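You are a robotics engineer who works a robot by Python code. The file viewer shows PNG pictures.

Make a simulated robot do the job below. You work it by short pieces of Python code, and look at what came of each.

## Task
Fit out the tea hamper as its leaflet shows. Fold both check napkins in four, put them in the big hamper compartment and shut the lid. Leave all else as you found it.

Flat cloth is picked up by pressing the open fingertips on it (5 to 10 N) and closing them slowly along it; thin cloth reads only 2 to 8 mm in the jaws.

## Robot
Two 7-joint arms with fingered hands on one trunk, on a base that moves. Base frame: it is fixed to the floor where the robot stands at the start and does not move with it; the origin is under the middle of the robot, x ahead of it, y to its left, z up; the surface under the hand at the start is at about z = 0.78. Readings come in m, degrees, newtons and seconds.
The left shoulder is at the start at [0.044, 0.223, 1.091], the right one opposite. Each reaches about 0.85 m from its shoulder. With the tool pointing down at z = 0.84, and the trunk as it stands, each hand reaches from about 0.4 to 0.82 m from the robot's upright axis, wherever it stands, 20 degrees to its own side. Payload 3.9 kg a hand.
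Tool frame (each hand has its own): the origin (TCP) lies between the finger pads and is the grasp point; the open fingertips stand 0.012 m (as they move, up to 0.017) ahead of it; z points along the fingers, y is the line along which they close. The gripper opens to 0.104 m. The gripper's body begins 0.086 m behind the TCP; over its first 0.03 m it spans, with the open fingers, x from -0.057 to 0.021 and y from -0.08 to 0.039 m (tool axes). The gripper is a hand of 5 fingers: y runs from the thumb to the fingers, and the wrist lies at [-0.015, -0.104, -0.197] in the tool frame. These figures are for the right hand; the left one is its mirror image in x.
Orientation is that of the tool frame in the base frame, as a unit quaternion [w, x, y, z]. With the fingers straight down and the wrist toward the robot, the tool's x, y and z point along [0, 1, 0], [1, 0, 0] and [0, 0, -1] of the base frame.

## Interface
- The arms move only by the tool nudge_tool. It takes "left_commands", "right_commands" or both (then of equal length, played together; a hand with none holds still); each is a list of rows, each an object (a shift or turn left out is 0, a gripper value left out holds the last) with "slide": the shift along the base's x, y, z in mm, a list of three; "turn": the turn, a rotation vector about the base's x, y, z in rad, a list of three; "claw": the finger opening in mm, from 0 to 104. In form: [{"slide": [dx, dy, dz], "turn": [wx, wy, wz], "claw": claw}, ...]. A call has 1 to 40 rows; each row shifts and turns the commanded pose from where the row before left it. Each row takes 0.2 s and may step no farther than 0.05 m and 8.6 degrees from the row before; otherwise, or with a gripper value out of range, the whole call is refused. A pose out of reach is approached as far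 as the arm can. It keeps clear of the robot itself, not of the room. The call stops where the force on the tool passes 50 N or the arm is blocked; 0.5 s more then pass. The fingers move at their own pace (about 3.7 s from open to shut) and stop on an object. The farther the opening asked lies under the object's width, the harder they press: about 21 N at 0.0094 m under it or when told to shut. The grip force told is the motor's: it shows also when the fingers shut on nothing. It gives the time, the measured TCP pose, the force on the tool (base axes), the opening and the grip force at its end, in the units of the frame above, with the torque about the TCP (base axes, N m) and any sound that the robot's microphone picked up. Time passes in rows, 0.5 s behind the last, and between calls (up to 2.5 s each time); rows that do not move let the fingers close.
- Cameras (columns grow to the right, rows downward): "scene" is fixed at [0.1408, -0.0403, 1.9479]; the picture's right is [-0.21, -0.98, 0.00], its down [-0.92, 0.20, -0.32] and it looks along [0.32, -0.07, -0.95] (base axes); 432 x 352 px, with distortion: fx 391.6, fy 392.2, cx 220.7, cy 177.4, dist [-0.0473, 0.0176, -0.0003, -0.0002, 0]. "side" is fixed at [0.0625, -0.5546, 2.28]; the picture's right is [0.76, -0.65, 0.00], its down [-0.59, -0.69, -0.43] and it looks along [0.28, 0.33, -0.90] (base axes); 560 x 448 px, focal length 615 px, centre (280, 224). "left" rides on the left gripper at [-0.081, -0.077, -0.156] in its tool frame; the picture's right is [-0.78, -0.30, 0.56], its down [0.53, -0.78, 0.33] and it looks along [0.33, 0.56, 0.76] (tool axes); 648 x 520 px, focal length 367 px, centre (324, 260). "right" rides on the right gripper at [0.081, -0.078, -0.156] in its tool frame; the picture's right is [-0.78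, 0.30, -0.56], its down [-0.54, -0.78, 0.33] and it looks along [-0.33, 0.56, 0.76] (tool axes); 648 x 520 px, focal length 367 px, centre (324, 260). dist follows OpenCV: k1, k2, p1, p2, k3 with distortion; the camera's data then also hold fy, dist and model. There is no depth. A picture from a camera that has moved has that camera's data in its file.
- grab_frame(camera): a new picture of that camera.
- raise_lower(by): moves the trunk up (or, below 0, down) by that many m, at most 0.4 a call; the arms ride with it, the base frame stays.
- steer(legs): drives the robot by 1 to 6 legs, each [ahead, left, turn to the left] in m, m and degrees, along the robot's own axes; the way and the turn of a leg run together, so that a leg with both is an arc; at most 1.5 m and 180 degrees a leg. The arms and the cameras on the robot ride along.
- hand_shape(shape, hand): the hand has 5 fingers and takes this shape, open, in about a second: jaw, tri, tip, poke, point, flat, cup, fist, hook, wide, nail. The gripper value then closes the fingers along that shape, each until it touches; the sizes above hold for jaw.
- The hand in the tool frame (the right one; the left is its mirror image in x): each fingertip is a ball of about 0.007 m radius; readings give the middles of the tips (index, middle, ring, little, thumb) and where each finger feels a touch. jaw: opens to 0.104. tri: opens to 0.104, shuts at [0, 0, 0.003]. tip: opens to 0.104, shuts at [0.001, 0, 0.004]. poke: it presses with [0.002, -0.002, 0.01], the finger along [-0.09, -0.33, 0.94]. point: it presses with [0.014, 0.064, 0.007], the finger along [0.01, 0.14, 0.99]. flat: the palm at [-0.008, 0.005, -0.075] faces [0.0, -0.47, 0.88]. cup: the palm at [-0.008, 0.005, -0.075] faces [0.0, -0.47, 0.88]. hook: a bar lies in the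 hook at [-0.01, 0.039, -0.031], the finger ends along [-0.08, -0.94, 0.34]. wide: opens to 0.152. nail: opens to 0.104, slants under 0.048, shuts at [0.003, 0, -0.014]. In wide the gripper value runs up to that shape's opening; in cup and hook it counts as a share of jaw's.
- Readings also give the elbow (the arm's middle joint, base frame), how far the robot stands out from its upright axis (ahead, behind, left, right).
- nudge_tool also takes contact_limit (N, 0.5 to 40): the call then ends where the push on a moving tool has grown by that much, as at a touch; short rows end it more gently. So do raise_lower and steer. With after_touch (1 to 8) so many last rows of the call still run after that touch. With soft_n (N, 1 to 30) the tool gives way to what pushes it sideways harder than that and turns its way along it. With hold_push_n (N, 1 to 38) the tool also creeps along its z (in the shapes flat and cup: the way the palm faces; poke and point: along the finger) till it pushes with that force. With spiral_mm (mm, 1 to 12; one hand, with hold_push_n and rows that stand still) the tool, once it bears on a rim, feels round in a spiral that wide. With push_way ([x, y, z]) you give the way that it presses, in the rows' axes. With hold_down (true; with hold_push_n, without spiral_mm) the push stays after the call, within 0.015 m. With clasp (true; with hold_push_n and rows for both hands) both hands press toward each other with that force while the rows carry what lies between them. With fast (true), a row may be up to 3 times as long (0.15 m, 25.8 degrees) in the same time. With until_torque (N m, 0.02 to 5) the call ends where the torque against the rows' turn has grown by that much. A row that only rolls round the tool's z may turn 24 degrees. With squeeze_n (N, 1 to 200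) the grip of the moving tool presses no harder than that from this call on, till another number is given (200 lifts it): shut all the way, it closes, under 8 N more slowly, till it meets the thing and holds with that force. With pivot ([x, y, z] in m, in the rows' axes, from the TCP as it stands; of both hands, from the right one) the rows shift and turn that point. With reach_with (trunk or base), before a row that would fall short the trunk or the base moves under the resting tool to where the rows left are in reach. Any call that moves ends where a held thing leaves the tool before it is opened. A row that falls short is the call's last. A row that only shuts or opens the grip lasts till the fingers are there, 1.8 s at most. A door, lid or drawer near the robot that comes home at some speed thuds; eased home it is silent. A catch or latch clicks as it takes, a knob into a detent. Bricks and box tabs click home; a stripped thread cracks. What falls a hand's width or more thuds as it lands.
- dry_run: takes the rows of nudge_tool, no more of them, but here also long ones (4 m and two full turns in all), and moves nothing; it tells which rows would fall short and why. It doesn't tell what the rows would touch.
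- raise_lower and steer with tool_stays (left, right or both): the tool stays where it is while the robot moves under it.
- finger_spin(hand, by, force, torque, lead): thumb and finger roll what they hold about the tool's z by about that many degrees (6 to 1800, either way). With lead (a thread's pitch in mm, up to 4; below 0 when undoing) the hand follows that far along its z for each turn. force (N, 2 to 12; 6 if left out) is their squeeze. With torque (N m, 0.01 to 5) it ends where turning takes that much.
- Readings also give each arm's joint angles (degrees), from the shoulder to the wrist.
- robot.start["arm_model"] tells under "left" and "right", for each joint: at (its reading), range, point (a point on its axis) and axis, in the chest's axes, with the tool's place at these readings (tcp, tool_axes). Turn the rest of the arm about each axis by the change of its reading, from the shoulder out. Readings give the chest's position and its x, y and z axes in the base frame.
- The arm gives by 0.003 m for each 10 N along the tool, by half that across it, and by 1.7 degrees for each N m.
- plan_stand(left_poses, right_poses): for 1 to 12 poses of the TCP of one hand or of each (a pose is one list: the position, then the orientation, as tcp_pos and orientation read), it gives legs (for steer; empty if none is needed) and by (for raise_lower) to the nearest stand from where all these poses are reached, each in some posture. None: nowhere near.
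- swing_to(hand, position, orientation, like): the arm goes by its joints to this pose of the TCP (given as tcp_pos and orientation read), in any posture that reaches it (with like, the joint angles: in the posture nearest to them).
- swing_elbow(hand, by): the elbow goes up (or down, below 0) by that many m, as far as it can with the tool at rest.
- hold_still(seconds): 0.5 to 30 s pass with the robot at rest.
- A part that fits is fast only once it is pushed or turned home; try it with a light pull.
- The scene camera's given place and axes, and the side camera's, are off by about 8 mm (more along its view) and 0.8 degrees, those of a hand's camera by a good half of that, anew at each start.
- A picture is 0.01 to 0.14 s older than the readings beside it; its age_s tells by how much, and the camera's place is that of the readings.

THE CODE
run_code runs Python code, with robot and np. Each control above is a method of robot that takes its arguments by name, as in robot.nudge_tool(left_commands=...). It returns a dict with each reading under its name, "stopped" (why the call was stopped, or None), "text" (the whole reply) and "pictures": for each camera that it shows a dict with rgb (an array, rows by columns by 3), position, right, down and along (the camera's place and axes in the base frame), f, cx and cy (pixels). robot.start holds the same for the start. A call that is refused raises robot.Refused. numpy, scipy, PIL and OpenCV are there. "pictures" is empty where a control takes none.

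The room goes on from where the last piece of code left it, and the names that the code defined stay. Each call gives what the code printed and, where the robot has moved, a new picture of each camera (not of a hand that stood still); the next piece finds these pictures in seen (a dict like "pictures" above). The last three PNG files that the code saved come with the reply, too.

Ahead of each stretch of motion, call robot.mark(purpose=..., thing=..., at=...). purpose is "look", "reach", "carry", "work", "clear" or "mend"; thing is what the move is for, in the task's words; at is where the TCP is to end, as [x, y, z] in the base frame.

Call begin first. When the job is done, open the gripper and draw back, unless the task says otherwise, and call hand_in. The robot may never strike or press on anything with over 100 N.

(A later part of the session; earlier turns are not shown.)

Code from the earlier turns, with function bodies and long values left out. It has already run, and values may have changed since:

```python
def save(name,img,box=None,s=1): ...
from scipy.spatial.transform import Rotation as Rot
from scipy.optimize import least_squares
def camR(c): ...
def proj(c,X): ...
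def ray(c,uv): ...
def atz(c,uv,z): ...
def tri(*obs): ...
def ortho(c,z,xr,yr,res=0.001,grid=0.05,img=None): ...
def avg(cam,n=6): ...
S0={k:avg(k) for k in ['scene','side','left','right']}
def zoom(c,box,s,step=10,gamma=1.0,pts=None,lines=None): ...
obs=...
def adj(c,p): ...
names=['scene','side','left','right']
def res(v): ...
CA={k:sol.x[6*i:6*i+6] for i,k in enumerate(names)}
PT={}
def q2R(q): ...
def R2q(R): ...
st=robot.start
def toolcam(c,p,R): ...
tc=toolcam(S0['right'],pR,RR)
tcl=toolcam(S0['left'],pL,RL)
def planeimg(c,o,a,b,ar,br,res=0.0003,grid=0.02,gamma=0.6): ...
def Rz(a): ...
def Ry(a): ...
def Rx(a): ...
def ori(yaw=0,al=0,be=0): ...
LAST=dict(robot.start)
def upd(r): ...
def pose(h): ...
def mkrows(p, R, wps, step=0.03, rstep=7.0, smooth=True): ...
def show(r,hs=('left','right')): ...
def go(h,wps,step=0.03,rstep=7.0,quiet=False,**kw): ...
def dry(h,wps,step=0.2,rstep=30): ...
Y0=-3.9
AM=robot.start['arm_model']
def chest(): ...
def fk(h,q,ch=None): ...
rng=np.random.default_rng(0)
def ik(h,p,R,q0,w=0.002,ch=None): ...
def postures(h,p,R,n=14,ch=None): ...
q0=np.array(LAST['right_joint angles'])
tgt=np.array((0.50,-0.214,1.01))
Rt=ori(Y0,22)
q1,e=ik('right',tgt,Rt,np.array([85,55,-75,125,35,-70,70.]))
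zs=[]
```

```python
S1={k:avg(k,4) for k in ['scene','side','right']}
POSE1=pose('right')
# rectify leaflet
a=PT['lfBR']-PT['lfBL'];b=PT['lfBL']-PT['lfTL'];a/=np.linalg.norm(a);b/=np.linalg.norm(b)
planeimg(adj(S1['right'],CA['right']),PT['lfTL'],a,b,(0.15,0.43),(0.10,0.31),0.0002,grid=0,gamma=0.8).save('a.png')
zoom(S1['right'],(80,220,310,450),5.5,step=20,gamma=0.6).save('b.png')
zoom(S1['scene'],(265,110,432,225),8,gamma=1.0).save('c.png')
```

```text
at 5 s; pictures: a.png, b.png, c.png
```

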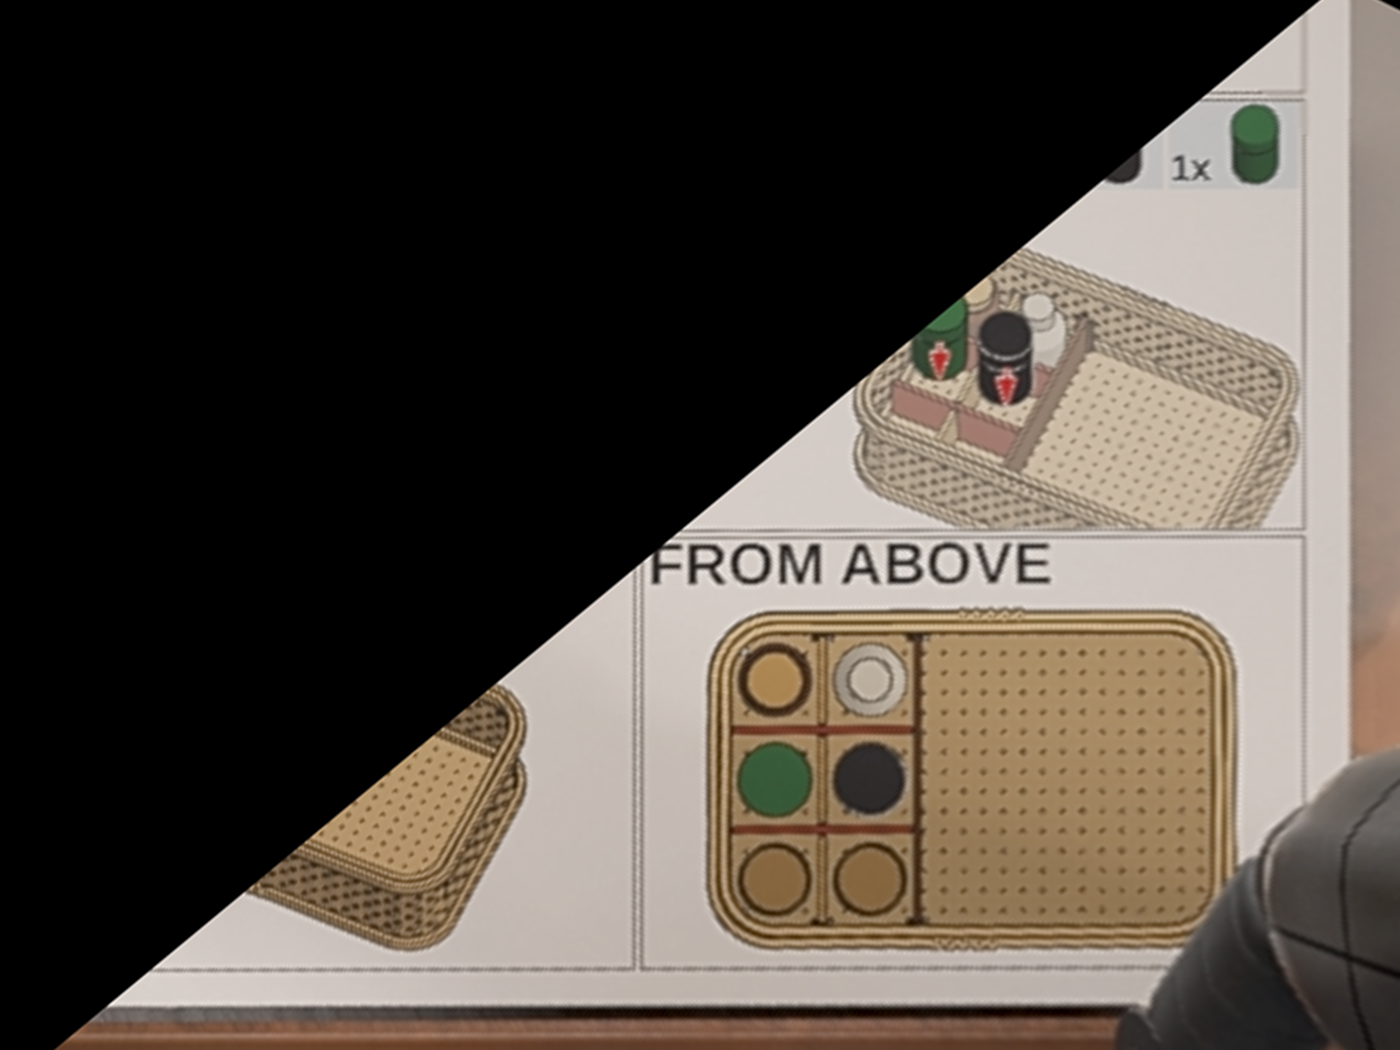

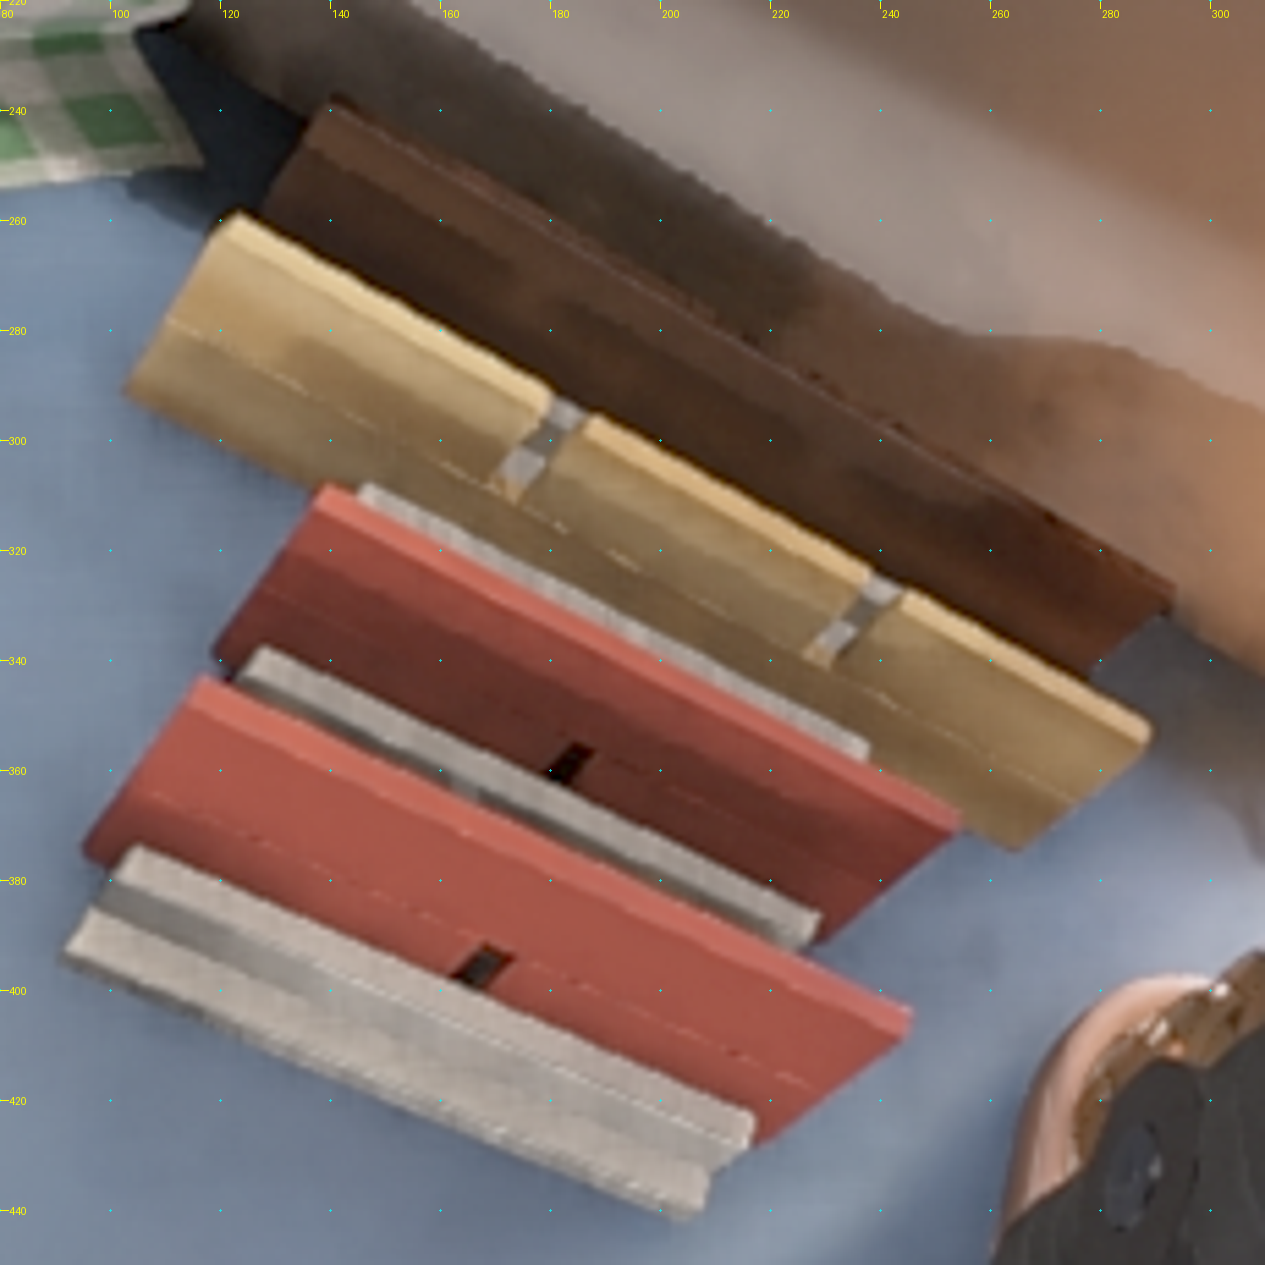

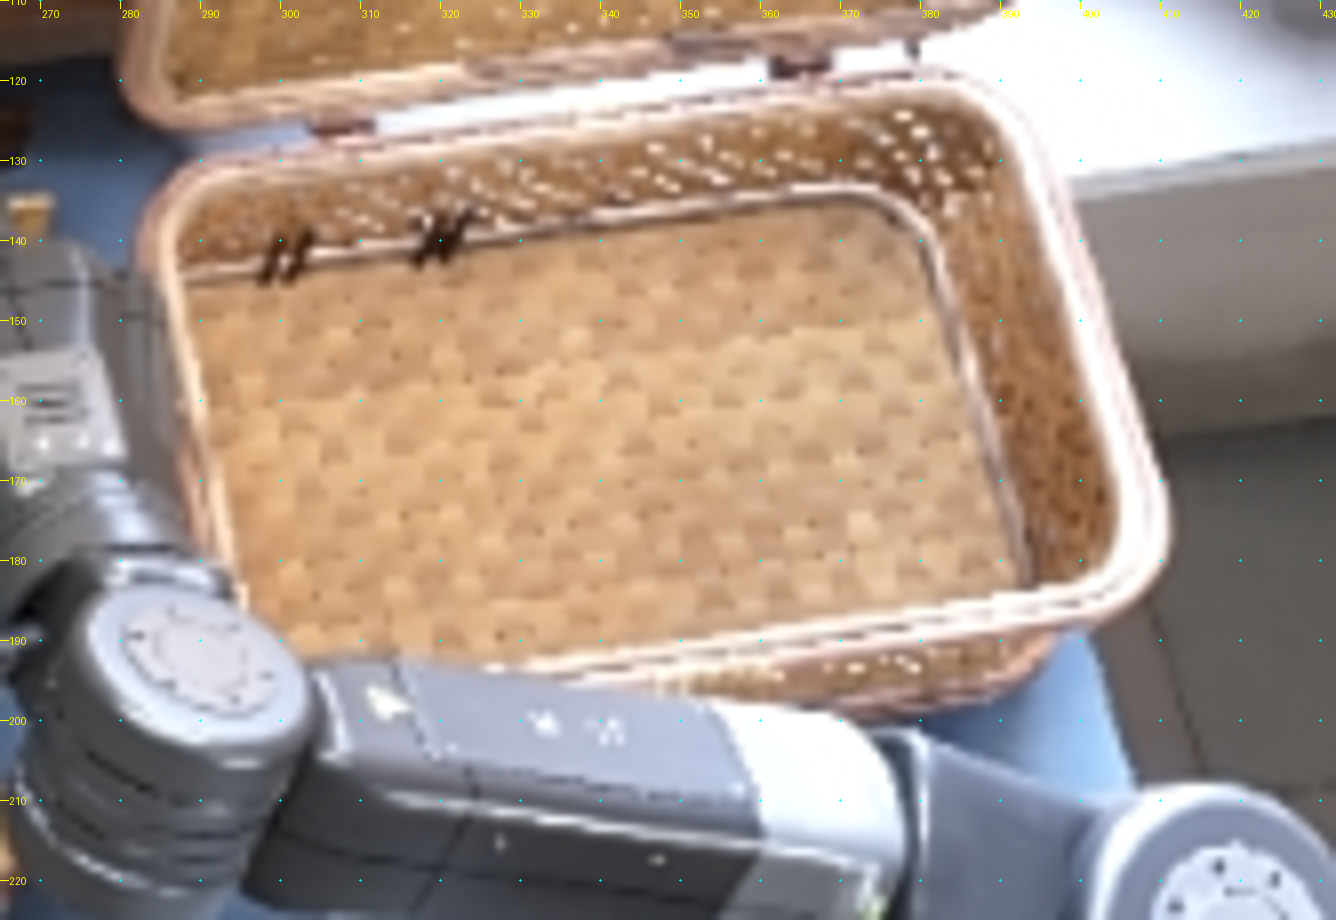

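```python
FR={'scene':('scene',S0['scene']),'side':('side',S0['side']),'left':('left',S0['left']),'right':('right',S0['right']),'R1':('right',S1['right'])}
def Z(box,s,x,y): return (box[0]+x/s,box[1]+y/s)
b=(80,220);s=5.5
for n,xy in dict(yL=(227,221),yR=(1148,737),r2L=(320,492),r2R=(953,826),r1L=(197,685),r1R=(906,1023),dL=(331,103),dR=(1170,594),yLb=(122,389),yRb=(1017,852),rackNL=(62,953),rackNR=(698,1210),gB=(206,166)).items(): obs[n]['R1']=Z(b,s,*xy)
obs['ys1']={'R1':Z(b,s,566,411),'right':(675/3.3,60+277/3.3),'left':(330+759/2.8,238/2.8)}
obs['ys2']={'R1':Z(b,s,884,589),'right':(852/3.3,60+413/3.3)}
obs['r1s']={'R1':Z(b,s,500,949),'right':(604/3.3,60+552/3.3)}
obs['r2s']={'R1':Z(b,s,583,748),'right':(674/3.3,60+468/3.3)}
def adjc(c,p):
    c=dict(c); R=camR(c); c['position']=np.array(c['position'])+R.T@p[:3]
    c['right'],c['down'],c['along']=Rot.from_rotvec(p[3:]).as_matrix()@R; return c
CM={k:np.zeros(6) for k in names}
TIPS=[] # (camera name, tool-frame cam, point, uv, sigma)
ZPRI={'tabNL':(0.78,0.004),'gA':(0.783,0.004)}
def BA(verbose=True):
    global CM
    keys=[n for n in obs if len(obs[n])>1]; fr=[f for f in FR if FR[f][0] in('left','right')]
    X0=np.array([tri(*[(adjc(FR[k][1],CM[FR[k][0]]),np.array(u)) for k,u in obs[n].items()])[0] for n in keys])
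    nf=len(fr)
    def cams(v):
        cs={}
        for f,(k,c) in FR.items():
            i=names.index(k); p=v[6*i:6*i+6].copy()
            if f in fr: j=fr.index(f); p=p+v[24+6*j:30+6*j]
            cs[f]=adjc(c,p)
        return cs
    idx={f:[j for j,n in enumerate(keys) if f in obs[n]] for f in FR}
    uv={f:np.array([obs[keys[j]][f] for j in idx[f]],float) for f in FR}
    def res(v):
        cs=cams(v); X=v[24+6*nf:].reshape(-1,3); r=[]
        for f in FR:
            if idx[f]: r.append(((proj(cs[f],X[idx[f]])-uv[f])/(0.4 if f in('scene','side') else 0.6)).ravel())
        for i,k in enumerate(names):
            s=1 if i<2 else 0.55
            r+=[v[6*i:6*i+3]/(0.006*s),v[6*i+3:6*i+6]/(np.radians(0.5)*s)]
        for j in range(nf): r+=[v[24+6*j:27+6*j]/0.0005,v[27+6*j:30+6*j]/np.radians(0.07)]
        for n,(z,sg) in ZPRI.items(): r.append([(X[keys.index(n)][2]-z)/sg])
        for k,c,p,u,sg in TIPS:
            i=names.index(k); r.append((proj(adjc(c,v[6*i:6*i+6]),p)[0]-u)/sg)
        return np.concatenate(r)
    sol=least_squares(res,np.r_[np.concatenate([CM[k] for k in names]),np.zeros(6*nf),X0.ravel()],loss='soft_l1',x_scale=0.001,max_nfev=30)
    CM={k:sol.x[6*i:6*i+6] for i,k in enumerate(names)}
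    cs=cams(sol.x); X=sol.x[24+6*nf:].reshape(-1,3)
    for k in names: print(k,(CM[k][:3]*1000).round(1),np.degrees(CM[k][3:]).round(2))
    for j,n in enumerate(keys):
        PT[n]=X[j]
        if verbose is True or (verbose and n in verbose): print(n,X[j],{k:(proj(cs[k],X[j])[0]-u).round(1).tolist() for k,u in obs[n].items()})
    return cs
CS=BA(['yL','yR','dL','dR','ys1','ys2','r1L','r1R','r2L','r2R','r1s','r2s','yLb','yRb','gA','gB','rib1'])
def cal(k,c): return adjc(c,CM[k])
zoom(S0['right'],(240,200,440,500),4,step=20,gamma=0.5,pts=proj(adjc(tc,CM['right']),st['right_fingertips'])).save('c.png')
```

```text
scene [ 3.7 -9.8 -2.7] [-0.11  0.17  0.28]
side [-1.   1.7  6.9] [ 0.12 -0.25 -0.07]
left [-1.4  2.5 12.2] [0.02 0.06 0.12]
right [ 3.8  0.1 -0.1] [ 0.04  0.02 -0.08]
gA [ 0.5501 -0.0591  0.7802] {'scene': [-0.1, 0.4], 'side': [0.2, -0.1], 'right': [-0.2, 0.0], 'left': [0.1, -0.3]}
gB [ 0.7031 -0.1008  0.7785] {'scene': [-0.0, -0.4], 'side': [-0.1, 0.1], 'right': [0.0, 0.3], 'left': [0.1, -0.3], 'R1': [-0.5, -0.2]}
yL [ 0.6416 -0.1138  0.8342] {'scene': [0.3, -0.0], 'side': [-0.1, -0.3], 'right': [-0.1, -0.3], 'left': [-0.2, 0.1], 'R1': [0.3, 0.7]}
yR [ 0.6288 -0.309   0.8338] {'scene': [-0.2, 0.1], 'side': [0.0, 0.5], 'right': [-0.1, -0.2], 'R1': [0.2, -0.1]}
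r2L [ 0.5995 -0.1478  0.8342] {'side': [-0.0, -0.4], 'right': [-0.2, -0.1], 'left': [-0.0, 0.3], 'scene': [0.2, -0.2], 'R1': [0.4, 0.2]}
r1L [ 0.5598 -0.1452  0.8347] {'side': [0.2, -0.1], 'right': [0.2, -0.0], 'left': [0.2, 0.0], 'scene': [0.1, 0.1], 'R1': [-0.4, -0.1]}
r1R [ 0.5525 -0.2682  0.8328] {'right': [0.1, 0.1], 'scene': [-0.1, 0.1], 'R1': [-0.0, -0.1]}
r2R [ 0.5944 -0.2717  0.8292] {'right': [-0.3, 0.6], 'scene': [-0.0, -0.0], 'R1': [0.2, -0.5]}
dL [ 0.682  -0.1162  0.8315] {'right': [0.5, -0.1], 'left': [0.1, 0.7], 'scene': [0.3, 0.1], 'side': [-0.2, -0.4], 'R1': [0.1, -0.0]}
dR [ 0.669  -0.3117  0.8322] {'right': [-0.1, 0.5], 'scene': [-0.3, -0.1], 'R1': [0.2, -0.2]}
yLb [ 0.6391 -0.1128  0.7854] {'right': [-0.1, -0.1], 'left': [-0.3, -0.1], 'side': [-0.1, 0.5], 'R1': [0.2, 0.1]}
yRb [ 0.6263 -0.3089  0.7853] {'right': [-0.1, -0.2], 'side': [-0.0, 0.4], 'R1': [0.1, -0.1]}
rib1 [ 0.5955 -0.4005  0.8332] {'scene': [-0.6, -0.3], 'side': [-0.1, 0.1], 'right': [0.1, 0.2]}
ys1 [ 0.6363 -0.1768  0.835 ] {'R1': [-0.7, 0.1], 'right': [0.1, 0.1], 'left': [0.0, -0.3]}
ys2 [ 0.6338 -0.2457  0.8334] {'R1': [0.1, -0.3], 'right': [-0.2, 0.3]}
r1s [ 0.5517 -0.2059  0.8111] {'R1': [-0.0, 0.1], 'right': [0.0, -0.1]}
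r2s [ 0.5946 -0.2087  0.8055] {'R1': [-0.0, 0.1], 'right': [0.0, -0.1]}
at 5 s; pictures: c.png
```

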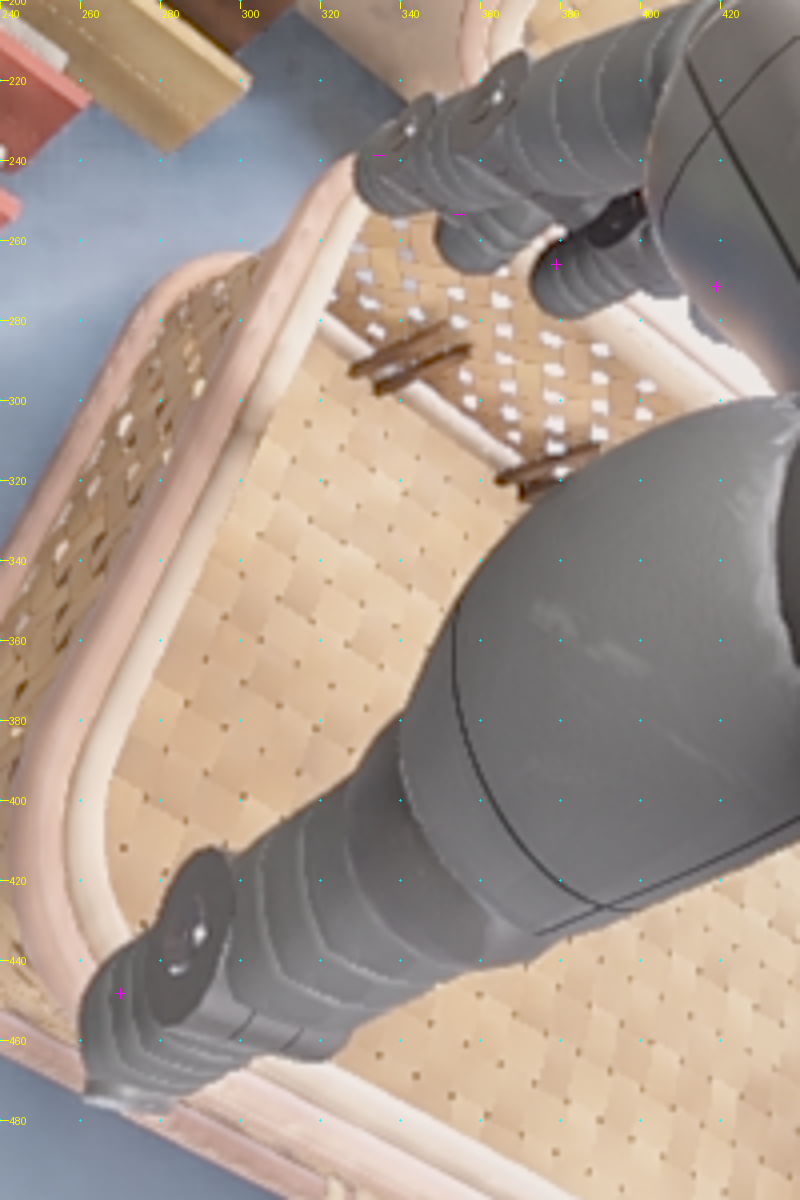

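```python
ft=np.array(st['right_fingertips']); ftl=np.array(st['left_fingertips'])
TIPS[:]=[('right',tc,ft[0],np.array((339.5,243.5)),2.),('right',tc,ft[1],np.array((359.5,258)),2.),('right',tc,ft[2],np.array((383.5,269)),2.),('right',tc,ft[4],np.array((276,459)),5.)]
print(proj(tcl,ftl))
TIPS+=[('left',tcl,ftl[0],np.array((120+683/3.6,842/3.6)),2.),('left',tcl,ftl[1],np.array((120+610/3.6,903/3.6)),2.),('left',tcl,ftl[2],np.array((120+520/3.6,943/3.6)),2.)]
CS=BA(['yL','yR','dL','dR','ys1','ys2','r1L','r1R','r2L','r2R','r1s','r2s','yLb','yRb','gA','gB','rib1'])
dc=(PT['dL']+PT['dR'])/2; print(dc, np.degrees(np.arctan2(*(PT['dL']-PT['dR'])[:2])),np.degrees(np.arctan2(*(PT['yL']-PT['yR'])[:2])))
dry('right',[dict(p=(0.58,-0.214,0.90),R=ori(Y0,25)),dict(p=(0.67,-0.214,0.865),R=ori(Y0,20)),dict(p=(0.674,-0.214,0.824),R=ori(Y0,10)),dict(p=(0.66,-0.214,0.89),R=ori(Y0,25)),dict(p=(0.52,-0.214,0.93),R=ori(Y0,10)),dict(p=(0.47,-0.3,0.97),R=ori(45,0)),dict(p=(0.487,-0.47,0.96),R=ori(90+Y0,0)),dict(p=(0.487,-0.47,0.826),R=ori(90+Y0,0))])
```

```text
[[304.9562 239.684 ]
 [285.578  254.2086]
 [260.7531 264.3229]
 [223.1247 272.0636]
 [367.5142 452.4312]]
scene [  2.4 -11.   -1.1] [-0.12  0.26  0.23]
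side [-0.8  1.1  9.8] [ 0.02 -0.23 -0.11]
left [-3.4  2.  14.7] [0.02 0.15 0.05]
right [ 1.3 -2.3  0.8] [-0.    0.01 -0.17]
gA [ 0.5525 -0.0562  0.7798] {'scene': [-0.0, 0.4], 'side': [0.2, -0.1], 'right': [-0.2, 0.0], 'left': [0.1, -0.3]}
gB [ 0.7053 -0.0979  0.7781] {'scene': [-0.0, -0.5], 'side': [-0.1, 0.1], 'right': [-0.0, 0.3], 'left': [0.1, -0.3], 'R1': [-0.5, -0.2]}
yL [ 0.6437 -0.1109  0.8338] {'scene': [0.3, -0.0], 'side': [-0.1, -0.3], 'right': [-0.0, -0.3], 'left': [-0.2, 0.1], 'R1': [0.3, 0.7]}
yR [ 0.6309 -0.306   0.8331] {'scene': [-0.2, 0.0], 'side': [0.0, 0.5], 'right': [-0.1, -0.2], 'R1': [0.2, -0.1]}
r2L [ 0.6017 -0.1449  0.8337] {'side': [-0.0, -0.4], 'right': [-0.1, -0.1], 'left': [-0.0, 0.3], 'scene': [0.2, -0.2], 'R1': [0.4, 0.2]}
r1L [ 0.562  -0.1422  0.8342] {'side': [0.2, -0.1], 'right': [0.3, -0.1], 'left': [0.2, 0.1], 'scene': [0.0, 0.1], 'R1': [-0.3, -0.1]}
r1R [ 0.5545 -0.2651  0.8323] {'right': [0.1, 0.1], 'scene': [-0.1, 0.1], 'R1': [-0.0, -0.1]}
r2R [ 0.5964 -0.2687  0.8287] {'right': [-0.3, 0.6], 'scene': [-0.0, -0.0], 'R1': [0.2, -0.5]}
dL [ 0.6842 -0.1134  0.8312] {'right': [0.5, -0.1], 'left': [0.1, 0.7], 'scene': [0.3, 0.1], 'side': [-0.2, -0.4], 'R1': [0.1, -0.0]}
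dR [ 0.671  -0.3087  0.8317] {'right': [-0.1, 0.4], 'scene': [-0.3, -0.1], 'R1': [0.2, -0.2]}
yLb [ 0.6414 -0.1098  0.785 ] {'right': [-0.1, -0.1], 'left': [-0.3, -0.1], 'side': [-0.1, 0.5], 'R1': [0.2, 0.1]}
yRb [ 0.6284 -0.3059  0.7848] {'right': [-0.1, -0.2], 'side': [-0.1, 0.4], 'R1': [0.1, -0.1]}
rib1 [ 0.5976 -0.3975  0.8323] {'scene': [-0.6, -0.3], 'side': [-0.1, 0.1], 'right': [0.1, 0.2]}
ys1 [ 0.6385 -0.1738  0.8345] {'R1': [-0.7, 0.1], 'right': [0.2, 0.0], 'left': [0.0, -0.3]}
ys2 [ 0.6358 -0.2427  0.833 ] {'R1': [0.1, -0.3], 'right': [-0.2, 0.3]}
r1s [ 0.5538 -0.2029  0.8107] {'R1': [-0.0, 0.1], 'right': [0.0, -0.1]}
r2s [ 0.5967 -0.2057  0.805 ] {'R1': [-0.0, 0.1], 'right': [0.0, -0.1]}
[ 0.6776 -0.211   0.8314] 3.8645140493379273 3.7786526657284565
10 every row is in reach
right fingertips at the last pose, as now bent (base frame): [[0.481, -0.41, 0.824], [0.499, -0.411, 0.823], [0.51, -0.478, 0.882], [0.521, -0.479, 0.888], [0.482, -0.529, 0.825]]
at 5 s; pictures: scene, side
```

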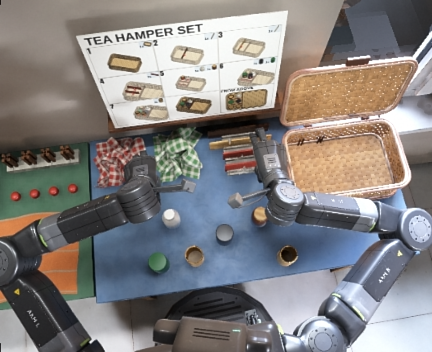

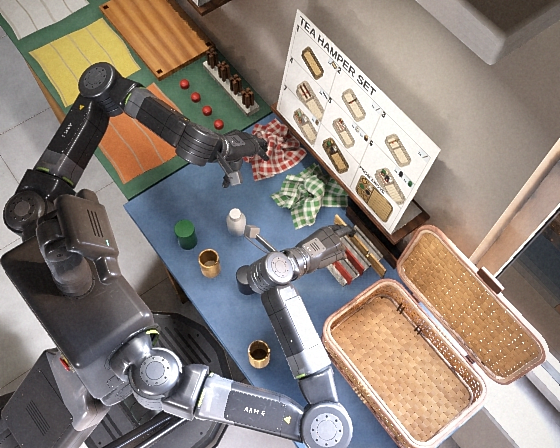

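```python
Y0=-3.8
r=go('right',[dict(p=(0.535,-0.212,0.93),R=ori(Y0,24),claw=26,n=5),dict(p=(0.58,-0.211,0.89),R=ori(Y0,24),n=4),dict(p=(0.65,-0.211,0.868),R=ori(Y0,21),n=4),dict(p=(0.672,-0.211,0.856),R=ori(Y0,18),n=3)])
print(LAST['right_fingertips'])
S2={k:avg(k,3) for k in ['left','right']}
POSE2=pose('right')
zoom(S2['right'],(60,100,560,520),2.6,step=20,gamma=0.55,pts=proj(cal('right',S2['right']),[PT[k] for k in('dL','dR','yL','yR','ys1','ys2','r2L','r2R')]+[dc])).save('a.png')
save('b.png',S2['left']['rgb'],(400,0,648,260),4)
```

```text
t 9.3 stopped: None
right [ 0.6701 -0.2095  0.8564] y [ 0.948 -0.061  0.313] z [ 0.312 -0.013 -0.95 ] F [0.2, 0.2, -0.2] M [-0.01, -0.01, -0.04] w 0.0263 g 0.0 q [78.1, 41.7, -76.8, 91.3, 28.2, -59.5, 65.1] el [0.289, -0.426, 1.013]
   right joints allow a turn about the tool's z of : [130.0, -40.0]
[[0.0092, 0.0202, 0.004], [-0.0089, 0.0202, 0.0039], [-0.025, -0.0074, -0.0552], [-0.0362, -0.007, -0.061], [-0.0003, -0.0214, 0.0032]]
at 9 s; pictures: scene, right, side, a.png, b.png
```

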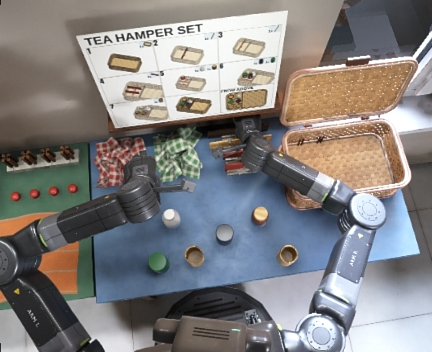

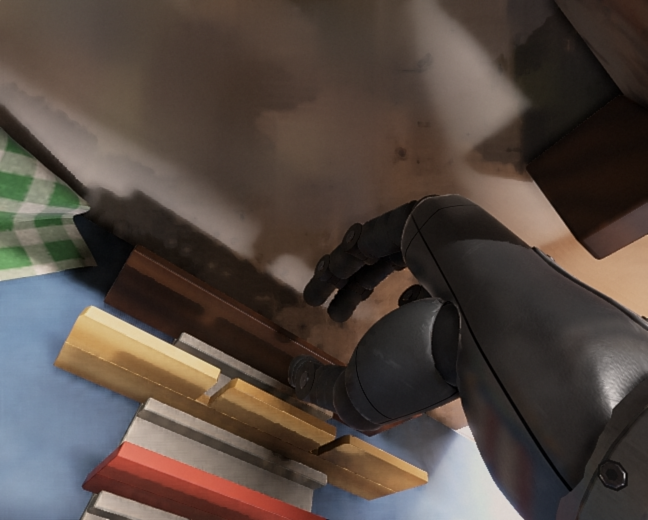

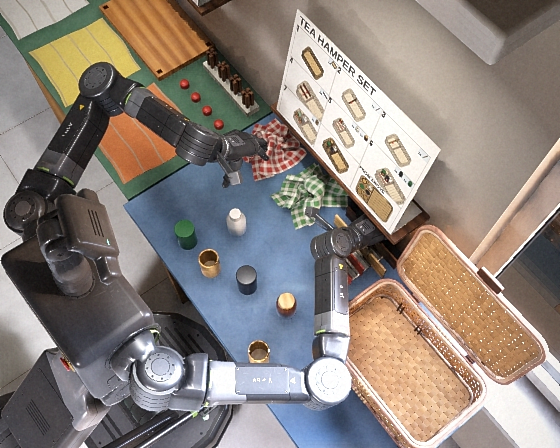

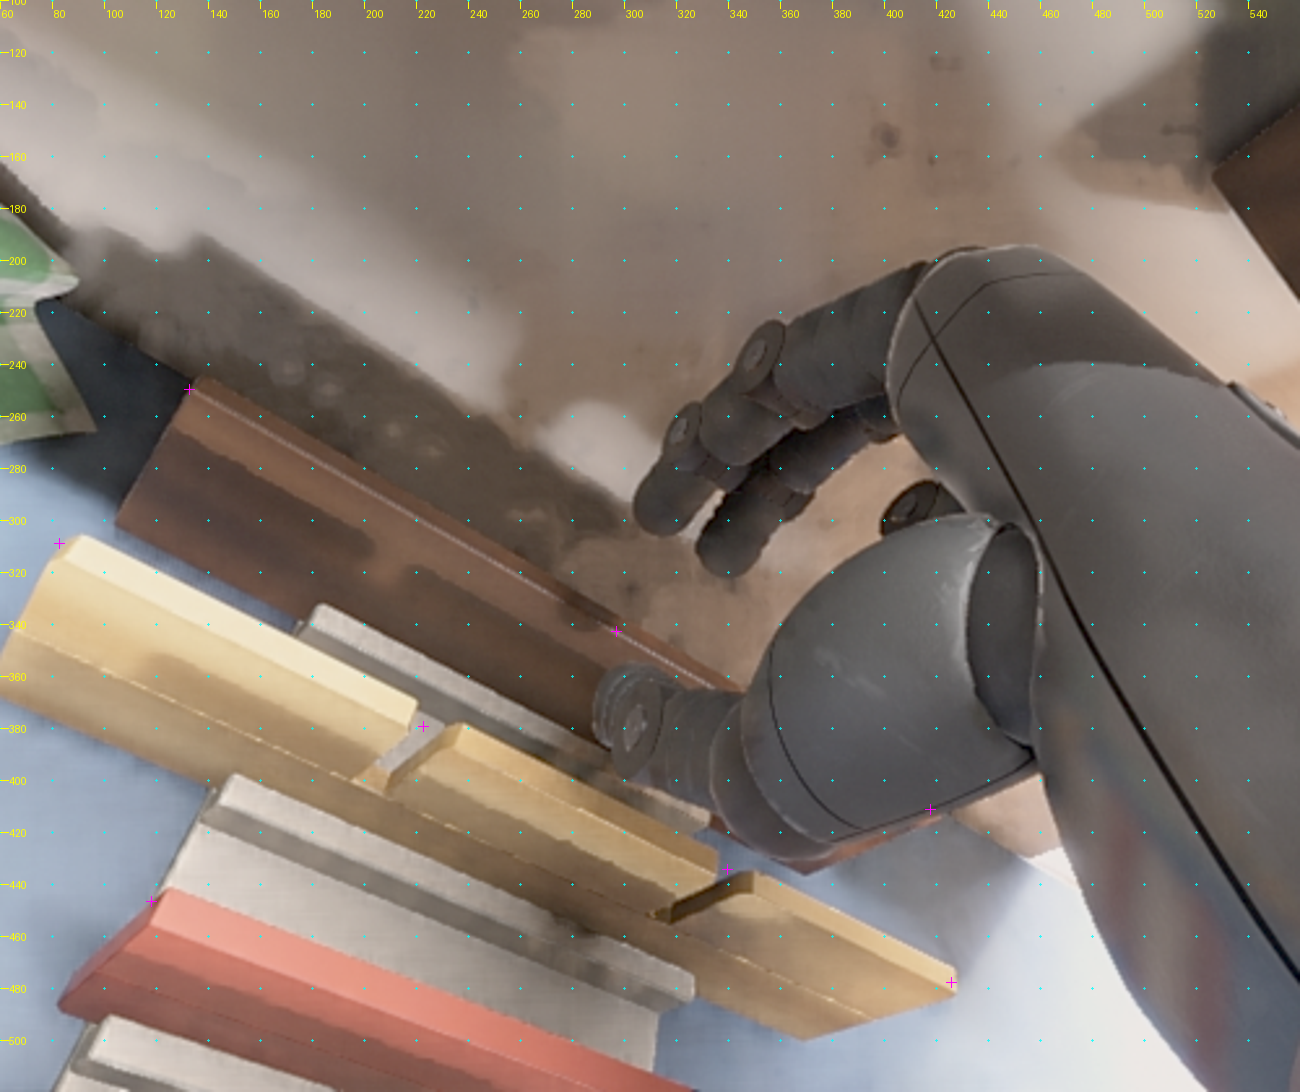

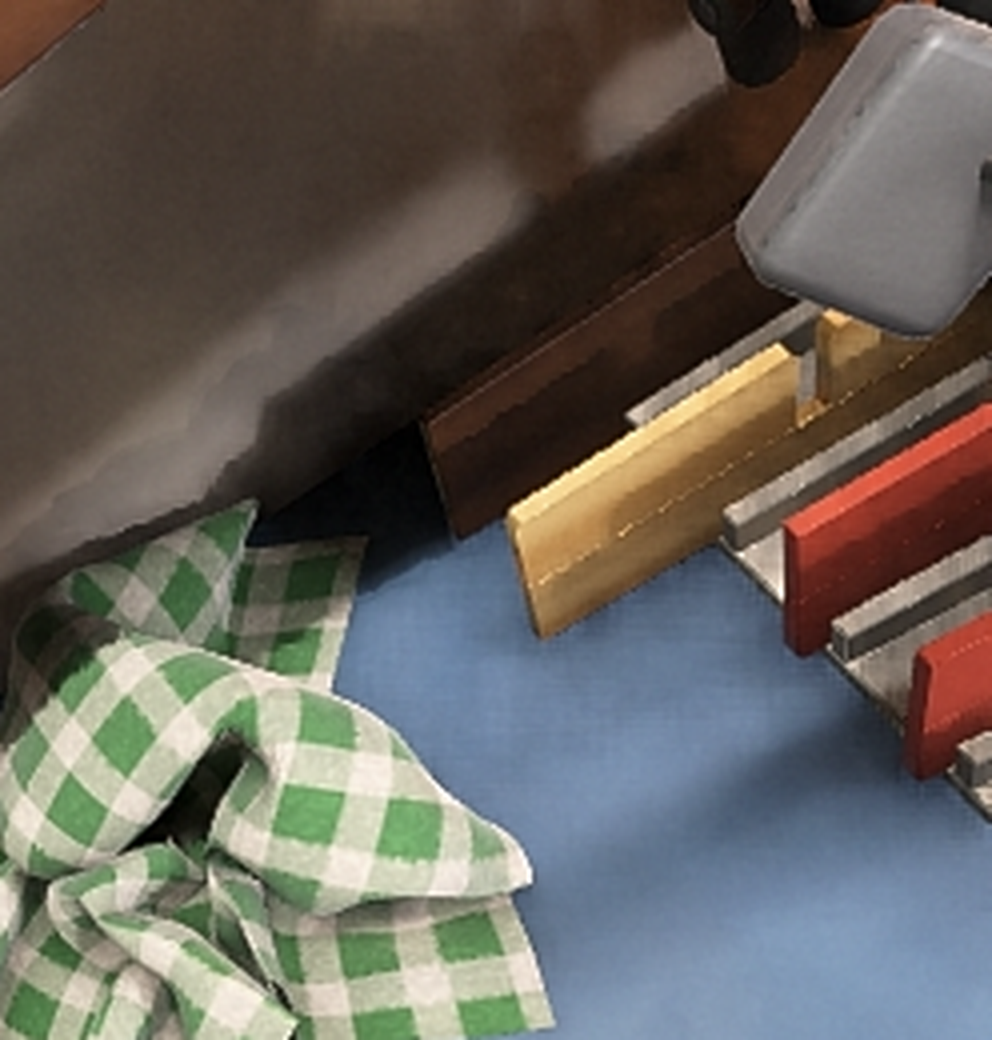

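```python
FR['R2']=('right',S2['right']); b=(60,100); s=2.6
for n,xy in dict(yL=(67,546),yR=(956,982),r2L=(157,901),dL=(196,383),ys1=(427,721),ys2=(729,868),yRb=(805,1040),gB=(96,432)).items(): obs[n]['R2']=Z(b,s,*xy)
tc2=toolcam(S2['right'],*POSE2); ft=np.array(LAST['right_fingertips'])
print(proj(adjc(tc2,CM['right']),ft))
TIPS+=[('right',tc2,ft[0],np.array(Z(b,s,662,505)),1.5),('right',tc2,ft[1],np.array(Z(b,s,727,547)),1.5)]
print(TIPS[-2][3],TIPS[-1][3])
CS=BA(['yL','yR','dL','dR','ys1','ys2','r1L','r1R','r2L','r2R','r1s','r2s','yLb','yRb','gA','gB','rib1'])
CMD={'right':(np.array((0.6706,-0.2099,0.8568)),pose('right')[1]),'left':pose('left')}
def cmd(h):
    p,R=pose(h); pc,Rc=CMD[h]
    if np.linalg.norm(p-pc)>0.006 or np.degrees(Rot.from_matrix(R@Rc.T).magnitude())>3: CMD[h]=(p,R)
    return CMD[h]
def endpose(p,R,rows):
    for r in rows:
        p=p+np.array(r.get('slide',[0,0,0]))/1000; R=Rot.from_rotvec(r.get('turn',[0,0,0])).as_matrix()@R
    return p,R
def go(h,wps,step=0.03,rstep=7.0,quiet=False,keep=False,**kw):
    p,R=CMD[h] if keep else cmd(h)
    rows=mkrows(p,R,wps,step,rstep)
    r=upd(robot.nudge_tool(**{h+'_commands':rows},**kw))
    CMD[h]=pose(h) if (r.get('stopped') or any(k in kw for k in('hold_push_n','soft_n'))) else endpose(p,R,rows)
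    if not quiet: show(r,(h,))
    return r
```

```text
[[314.7971 292.9473]
 [340.3248 309.1783]
 [436.9074 352.6395]
 [466.7751 362.0783]
 [304.5277 372.9681]]
[314.6154 294.2308] [339.6154 310.3846]
scene [  1.7 -10.3  -1.1] [-0.18  0.23  0.17]
side [-1.9  0.9 10.1] [ 0.02 -0.29 -0.15]
left [-3.5  2.  15.2] [-0.05  0.14  0.1 ]
right [ 1.2 -2.8  0.5] [ 0.02 -0.04 -0.21]
gA [ 0.5531 -0.0563  0.78  ] {'scene': [-0.1, 0.4], 'side': [0.2, -0.1], 'right': [-0.2, 0.0], 'left': [0.1, -0.3]}
gB [ 0.7062 -0.0985  0.7781] {'scene': [0.1, -0.5], 'side': [0.1, 0.2], 'right': [0.2, 0.5], 'left': [0.4, -0.5], 'R1': [-0.2, 0.1], 'R2': [-0.5, -0.4]}
yL [ 0.6442 -0.1112  0.8338] {'scene': [0.3, 0.0], 'side': [-0.1, -0.2], 'right': [-0.1, 0.0], 'left': [0.2, 0.2], 'R1': [0.3, 1.1], 'R2': [-0.1, -0.3]}
yR [ 0.6309 -0.3061  0.8341] {'scene': [-0.2, 0.1], 'side': [-0.0, 0.5], 'right': [-0.0, -0.2], 'R1': [0.3, -0.1], 'R2': [-0.1, 0.0]}
r2L [ 0.602  -0.1449  0.8341] {'side': [-0.1, -0.4], 'right': [-0.4, -0.1], 'left': [0.2, 0.4], 'scene': [0.1, -0.1], 'R1': [0.2, 0.3], 'R2': [0.1, -0.1]}
r1L [ 0.5626 -0.1423  0.8342] {'side': [0.2, -0.1], 'right': [0.3, -0.1], 'left': [0.2, 0.1], 'scene': [0.0, 0.1], 'R1': [-0.3, -0.1]}
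r1R [ 0.5548 -0.2652  0.8326] {'right': [0.1, 0.1], 'scene': [-0.1, 0.2], 'R1': [-0.0, -0.1]}
r2R [ 0.5968 -0.2689  0.8291] {'right': [-0.3, 0.6], 'scene': [-0.0, -0.0], 'R1': [0.2, -0.5]}
dL [ 0.685  -0.1134  0.8319] {'right': [0.6, -0.7], 'left': [-0.2, 0.2], 'scene': [0.2, -0.1], 'side': [-0.1, -0.6], 'R1': [0.2, -0.4], 'R2': [-0.1, 1.4]}
dR [ 0.6713 -0.309   0.8322] {'right': [-0.1, 0.4], 'scene': [-0.3, -0.1], 'R1': [0.2, -0.2]}
yLb [ 0.6421 -0.11    0.7851] {'right': [-0.2, -0.2], 'left': [-0.3, -0.1], 'side': [-0.1, 0.5], 'R1': [0.2, 0.2]}
yRb [ 0.6283 -0.306   0.7858] {'right': [-0.1, -0.2], 'side': [-0.1, 0.4], 'R1': [0.2, -0.1], 'R2': [-0.1, -0.0]}
rib1 [ 0.5976 -0.3976  0.833 ] {'scene': [-0.6, -0.3], 'side': [-0.1, 0.1], 'right': [0.1, 0.2]}
ys1 [ 0.64   -0.174   0.8338] {'R1': [-0.9, -0.1], 'right': [0.3, -0.0], 'left': [-0.7, -0.3], 'R2': [0.2, 0.4]}
ys2 [ 0.6366 -0.243   0.8326] {'R1': [-0.1, -0.2], 'right': [-0.2, 0.5], 'R2': [0.1, -0.1]}
r1s [ 0.5543 -0.203   0.8108] {'R1': [-0.0, 0.1], 'right': [0.0, -0.1]}
r2s [ 0.5973 -0.2059  0.8052] {'R1': [-0.0, 0.1], 'right': [0.0, -0.1]}
at 9 s; pictures: none, as the robot has not moved
```

```python
r=go('right',[dict(p=(0.676,-0.2112,0.84),R=ori(Y0,13),n=2),dict(p=(0.677,-0.2112,0.823),R=ori(Y0,9),n=2)],contact_limit=6)
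if not r['stopped']:
    r=go('right',[dict(claw=0,n=1),dict(n=2)],squeeze_n=18)
    print(r['text'])
```

```text
t 11.2 stopped: None
right [ 0.6765 -0.2113  0.823 ] y [ 0.986 -0.065  0.151] z [ 0.15  -0.018 -0.988] F [-0.1, -0.1, 0.0] M [0.0, -0.01, 0.0] w 0.0263 g 0.0 q [79.8, 37.4, -78.8, 81.3, 39.3, -59.7, 57.3] el [0.305, -0.406, 1.016]
   right joints allow a turn about the tool's z of : [100.0, -90.0]
t 13.5 stopped: None
right [ 0.6762 -0.2116  0.8227] y [ 0.986 -0.068  0.151] z [ 0.15  -0.015 -0.988] F [-0.8, 0.0, -0.2] M [0.0, -0.03, -0.05] w 0.0005 g 18.3 q [79.8, 37.4, -78.8, 81.3, 39.3, -59.7, 57.4] el [0.305, -0.407, 1.015]
   left_mean force : [-0.42, 0.18, 0.33]
   right_mean force : [-0.34, 0.1, -0.06]
   right_touch : [[0.0096, 0.0006, 0.002], [-0.0088, 0.002, 0.002], None, None, [-0.0006, -0.0028, 0.0028]]
   right joints allow a turn about the tool's z of : [100.0, -90.0]
clock: 13.5
left_tcp_pos: [0.4863, 0.0588, 1.0144]
left_orientation: [-0.002, 0.708, 0.706, 0.0]
left_wrist_force: [-0.3, 0.3, 0.2]
left_mean force: [-0.42, 0.18, 0.33]
left_moment: [-0.03, -0.04, -0.02]
left_width: 0.1037
left_grasp_force: 0.1
left_shape: jaw
left_fingertips: [[-0.0054, 0.058, 0.003], [0.0109, 0.0584, 0.0038], [0.0278, 0.0601, -0.0004], [0.0424, 0.0565, -0.0189], [-0.0001, -0.0599, 0.0017]]
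left_joint angles: [105.6, 29.0, -77.0, 111.6, 66.7, -97.5, 78.1]
left_elbow: [0.335, 0.365, 1.141]
right_tcp_pos: [0.6762, -0.2116, 0.8227]
right_orientation: [0.057, 0.729, 0.68, 0.05]
right_wrist_force: [-0.8, 0.0, -0.2]
right_mean force: [-0.34, 0.1, -0.06]
right_moment: [0.0, -0.03, -0.05]
right_width: 0.0005
right_grasp_force: 18.3
right_shape: tri
right_fingertips: [[0.01, 0.0059, 0.0042], [-0.0097, 0.0069, 0.0027], [-0.025, -0.0067, -0.0635], [-0.0355, -0.0066, -0.0683], [-0.0002, -0.0076, 0.0031]]
right_touch: [[0.0096, 0.0006, 0.002], [-0.0088, 0.002, 0.002], -, -, [-0.0006, -0.0028, 0.0028]]
right_joint angles: [79.8, 37.4, -78.8, 81.3, 39.3, -59.7, 57.4]
right_elbow: [0.305, -0.407, 1.015]
right joints allow a turn about the tool's z of: [100.0, -90.0]
trunk travel left (down, up): [-0.211, 0.18]
robot x, y, heading: [-0.0006, -0.0012, -0.1]
stands out: [0.72, 0.41, 0.43, 0.48]
chest position: [0.0065, -0.0006, 1.0949]
chest axes: [[0.9929, 0.0001, -0.1192], [0.0, 1.0, 0.0006], [0.1192, -0.0006, 0.9929]]
at 14 s; pictures: scene, right, side
```

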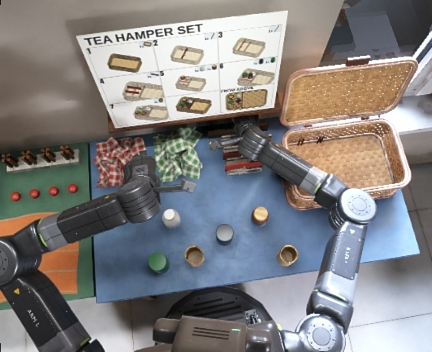

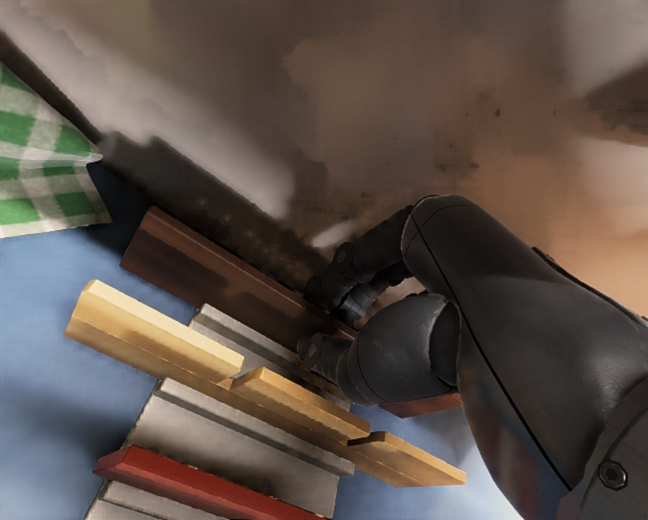

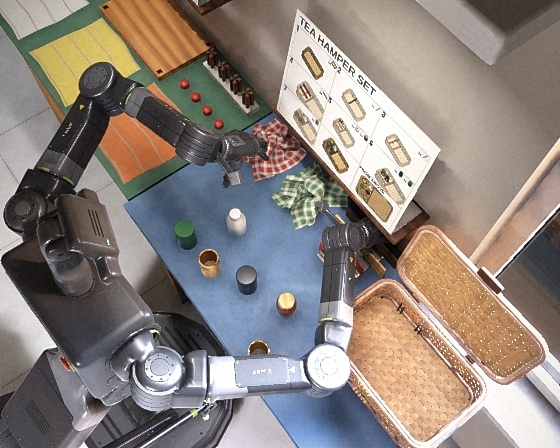

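```python
robot.mark(purpose='carry',thing='dark divider',at=[0.492,-0.462,0.825])
r=go('right',[dict(p=(0.677,-0.2112,0.839),R=ori(Y0,11),n=2),dict(p=(0.668,-0.2105,0.882),R=ori(Y0,25),n=3)],contact_limit=8)
if not r['stopped']:
    r=go('right',[dict(p=(0.58,-0.195,0.89),R=ori(Y0,24),n=4),dict(p=(0.52,-0.195,0.92),R=ori(2,14),n=3),dict(p=(0.485,-0.23,0.958),R=ori(20,5),n=3),dict(p=(0.475,-0.33,0.965),R=ori(55,0),n=5),dict(p=(0.488,-0.44,0.96),R=ori(82,0),n=5),dict(p=(0.49,-0.46,0.95),R=ori(90+Y0,0),n=2)])
```

```text
t 16.5 stopped: None
right [ 0.6676 -0.2107  0.8821] y [ 0.904 -0.065  0.423] z [ 0.422 -0.032 -0.906] F [-1.1, -0.2, -1.0] M [0.03, -0.11, -0.06] w 0.0 g 17.6 q [78.1, 43.7, -77.2, 96.5, 20.1, -60.6, 70.8] el [0.282, -0.435, 1.0161]
   right_touch : [[0.0101, 0.0014, 0.0051], [-0.0099, 0.0031, 0.0026], [-0.0304, 0.0363, -0.08], None, [0.0009, -0.0033, 0.0029]]
   right joints allow a turn about the tool's z of : [160.0, -40.0]
t 21.3 stopped: None
right [ 0.4894 -0.4609  0.9501] y [ 0.064  0.998 -0.002] z [ 0.002 -0.002 -1.   ] F [-0.2, 0.2, -0.2] M [-0.03, -0.01, -0.03] w 0.0003 g 18.2 q [89.7, 63.5, -65.0, 58.7, 115.2, -103.2, -84.1] el [0.206, -0.508, 1.08]
   right_touch : [[0.0102, 0.0006, 0.0033], [-0.0087, 0.0029, 0.0025], None, None, [0.0012, -0.0029, 0.0028]]
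   right joints allow a turn about the tool's z of : [260.0, -20.0]
at 21 s; pictures: scene, right, side
```

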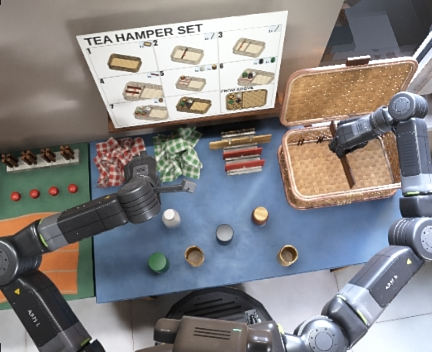

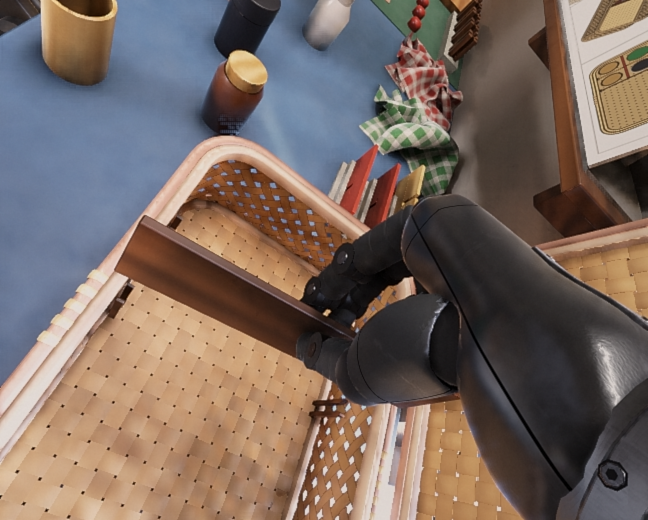

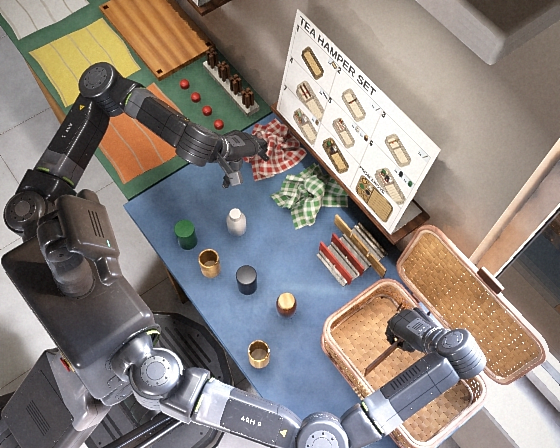

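```python
S3={k:avg(k,4) for k in ['scene','side','right']}
POSE3=pose('right')
FR['R3']=('right',S3['right'])
c3=cal('right',S3['right'])
zoom(S3['right'],(80,190,220,340),8,step=10,gamma=0.6).save('a.png')
zoom(S3['right'],(290,340,470,450),7,step=10,gamma=0.6).save('b.png')
zoom(S3['right'],(180,0,480,240),4.5,step=20,gamma=0.7,pts=proj(c3,[PT[k] for k in('yL','r2L','r1L','gA','gB','jar','rackNL')])).save('c.png')
```

```text
at 21 s; pictures: a.png, b.png, c.png
```

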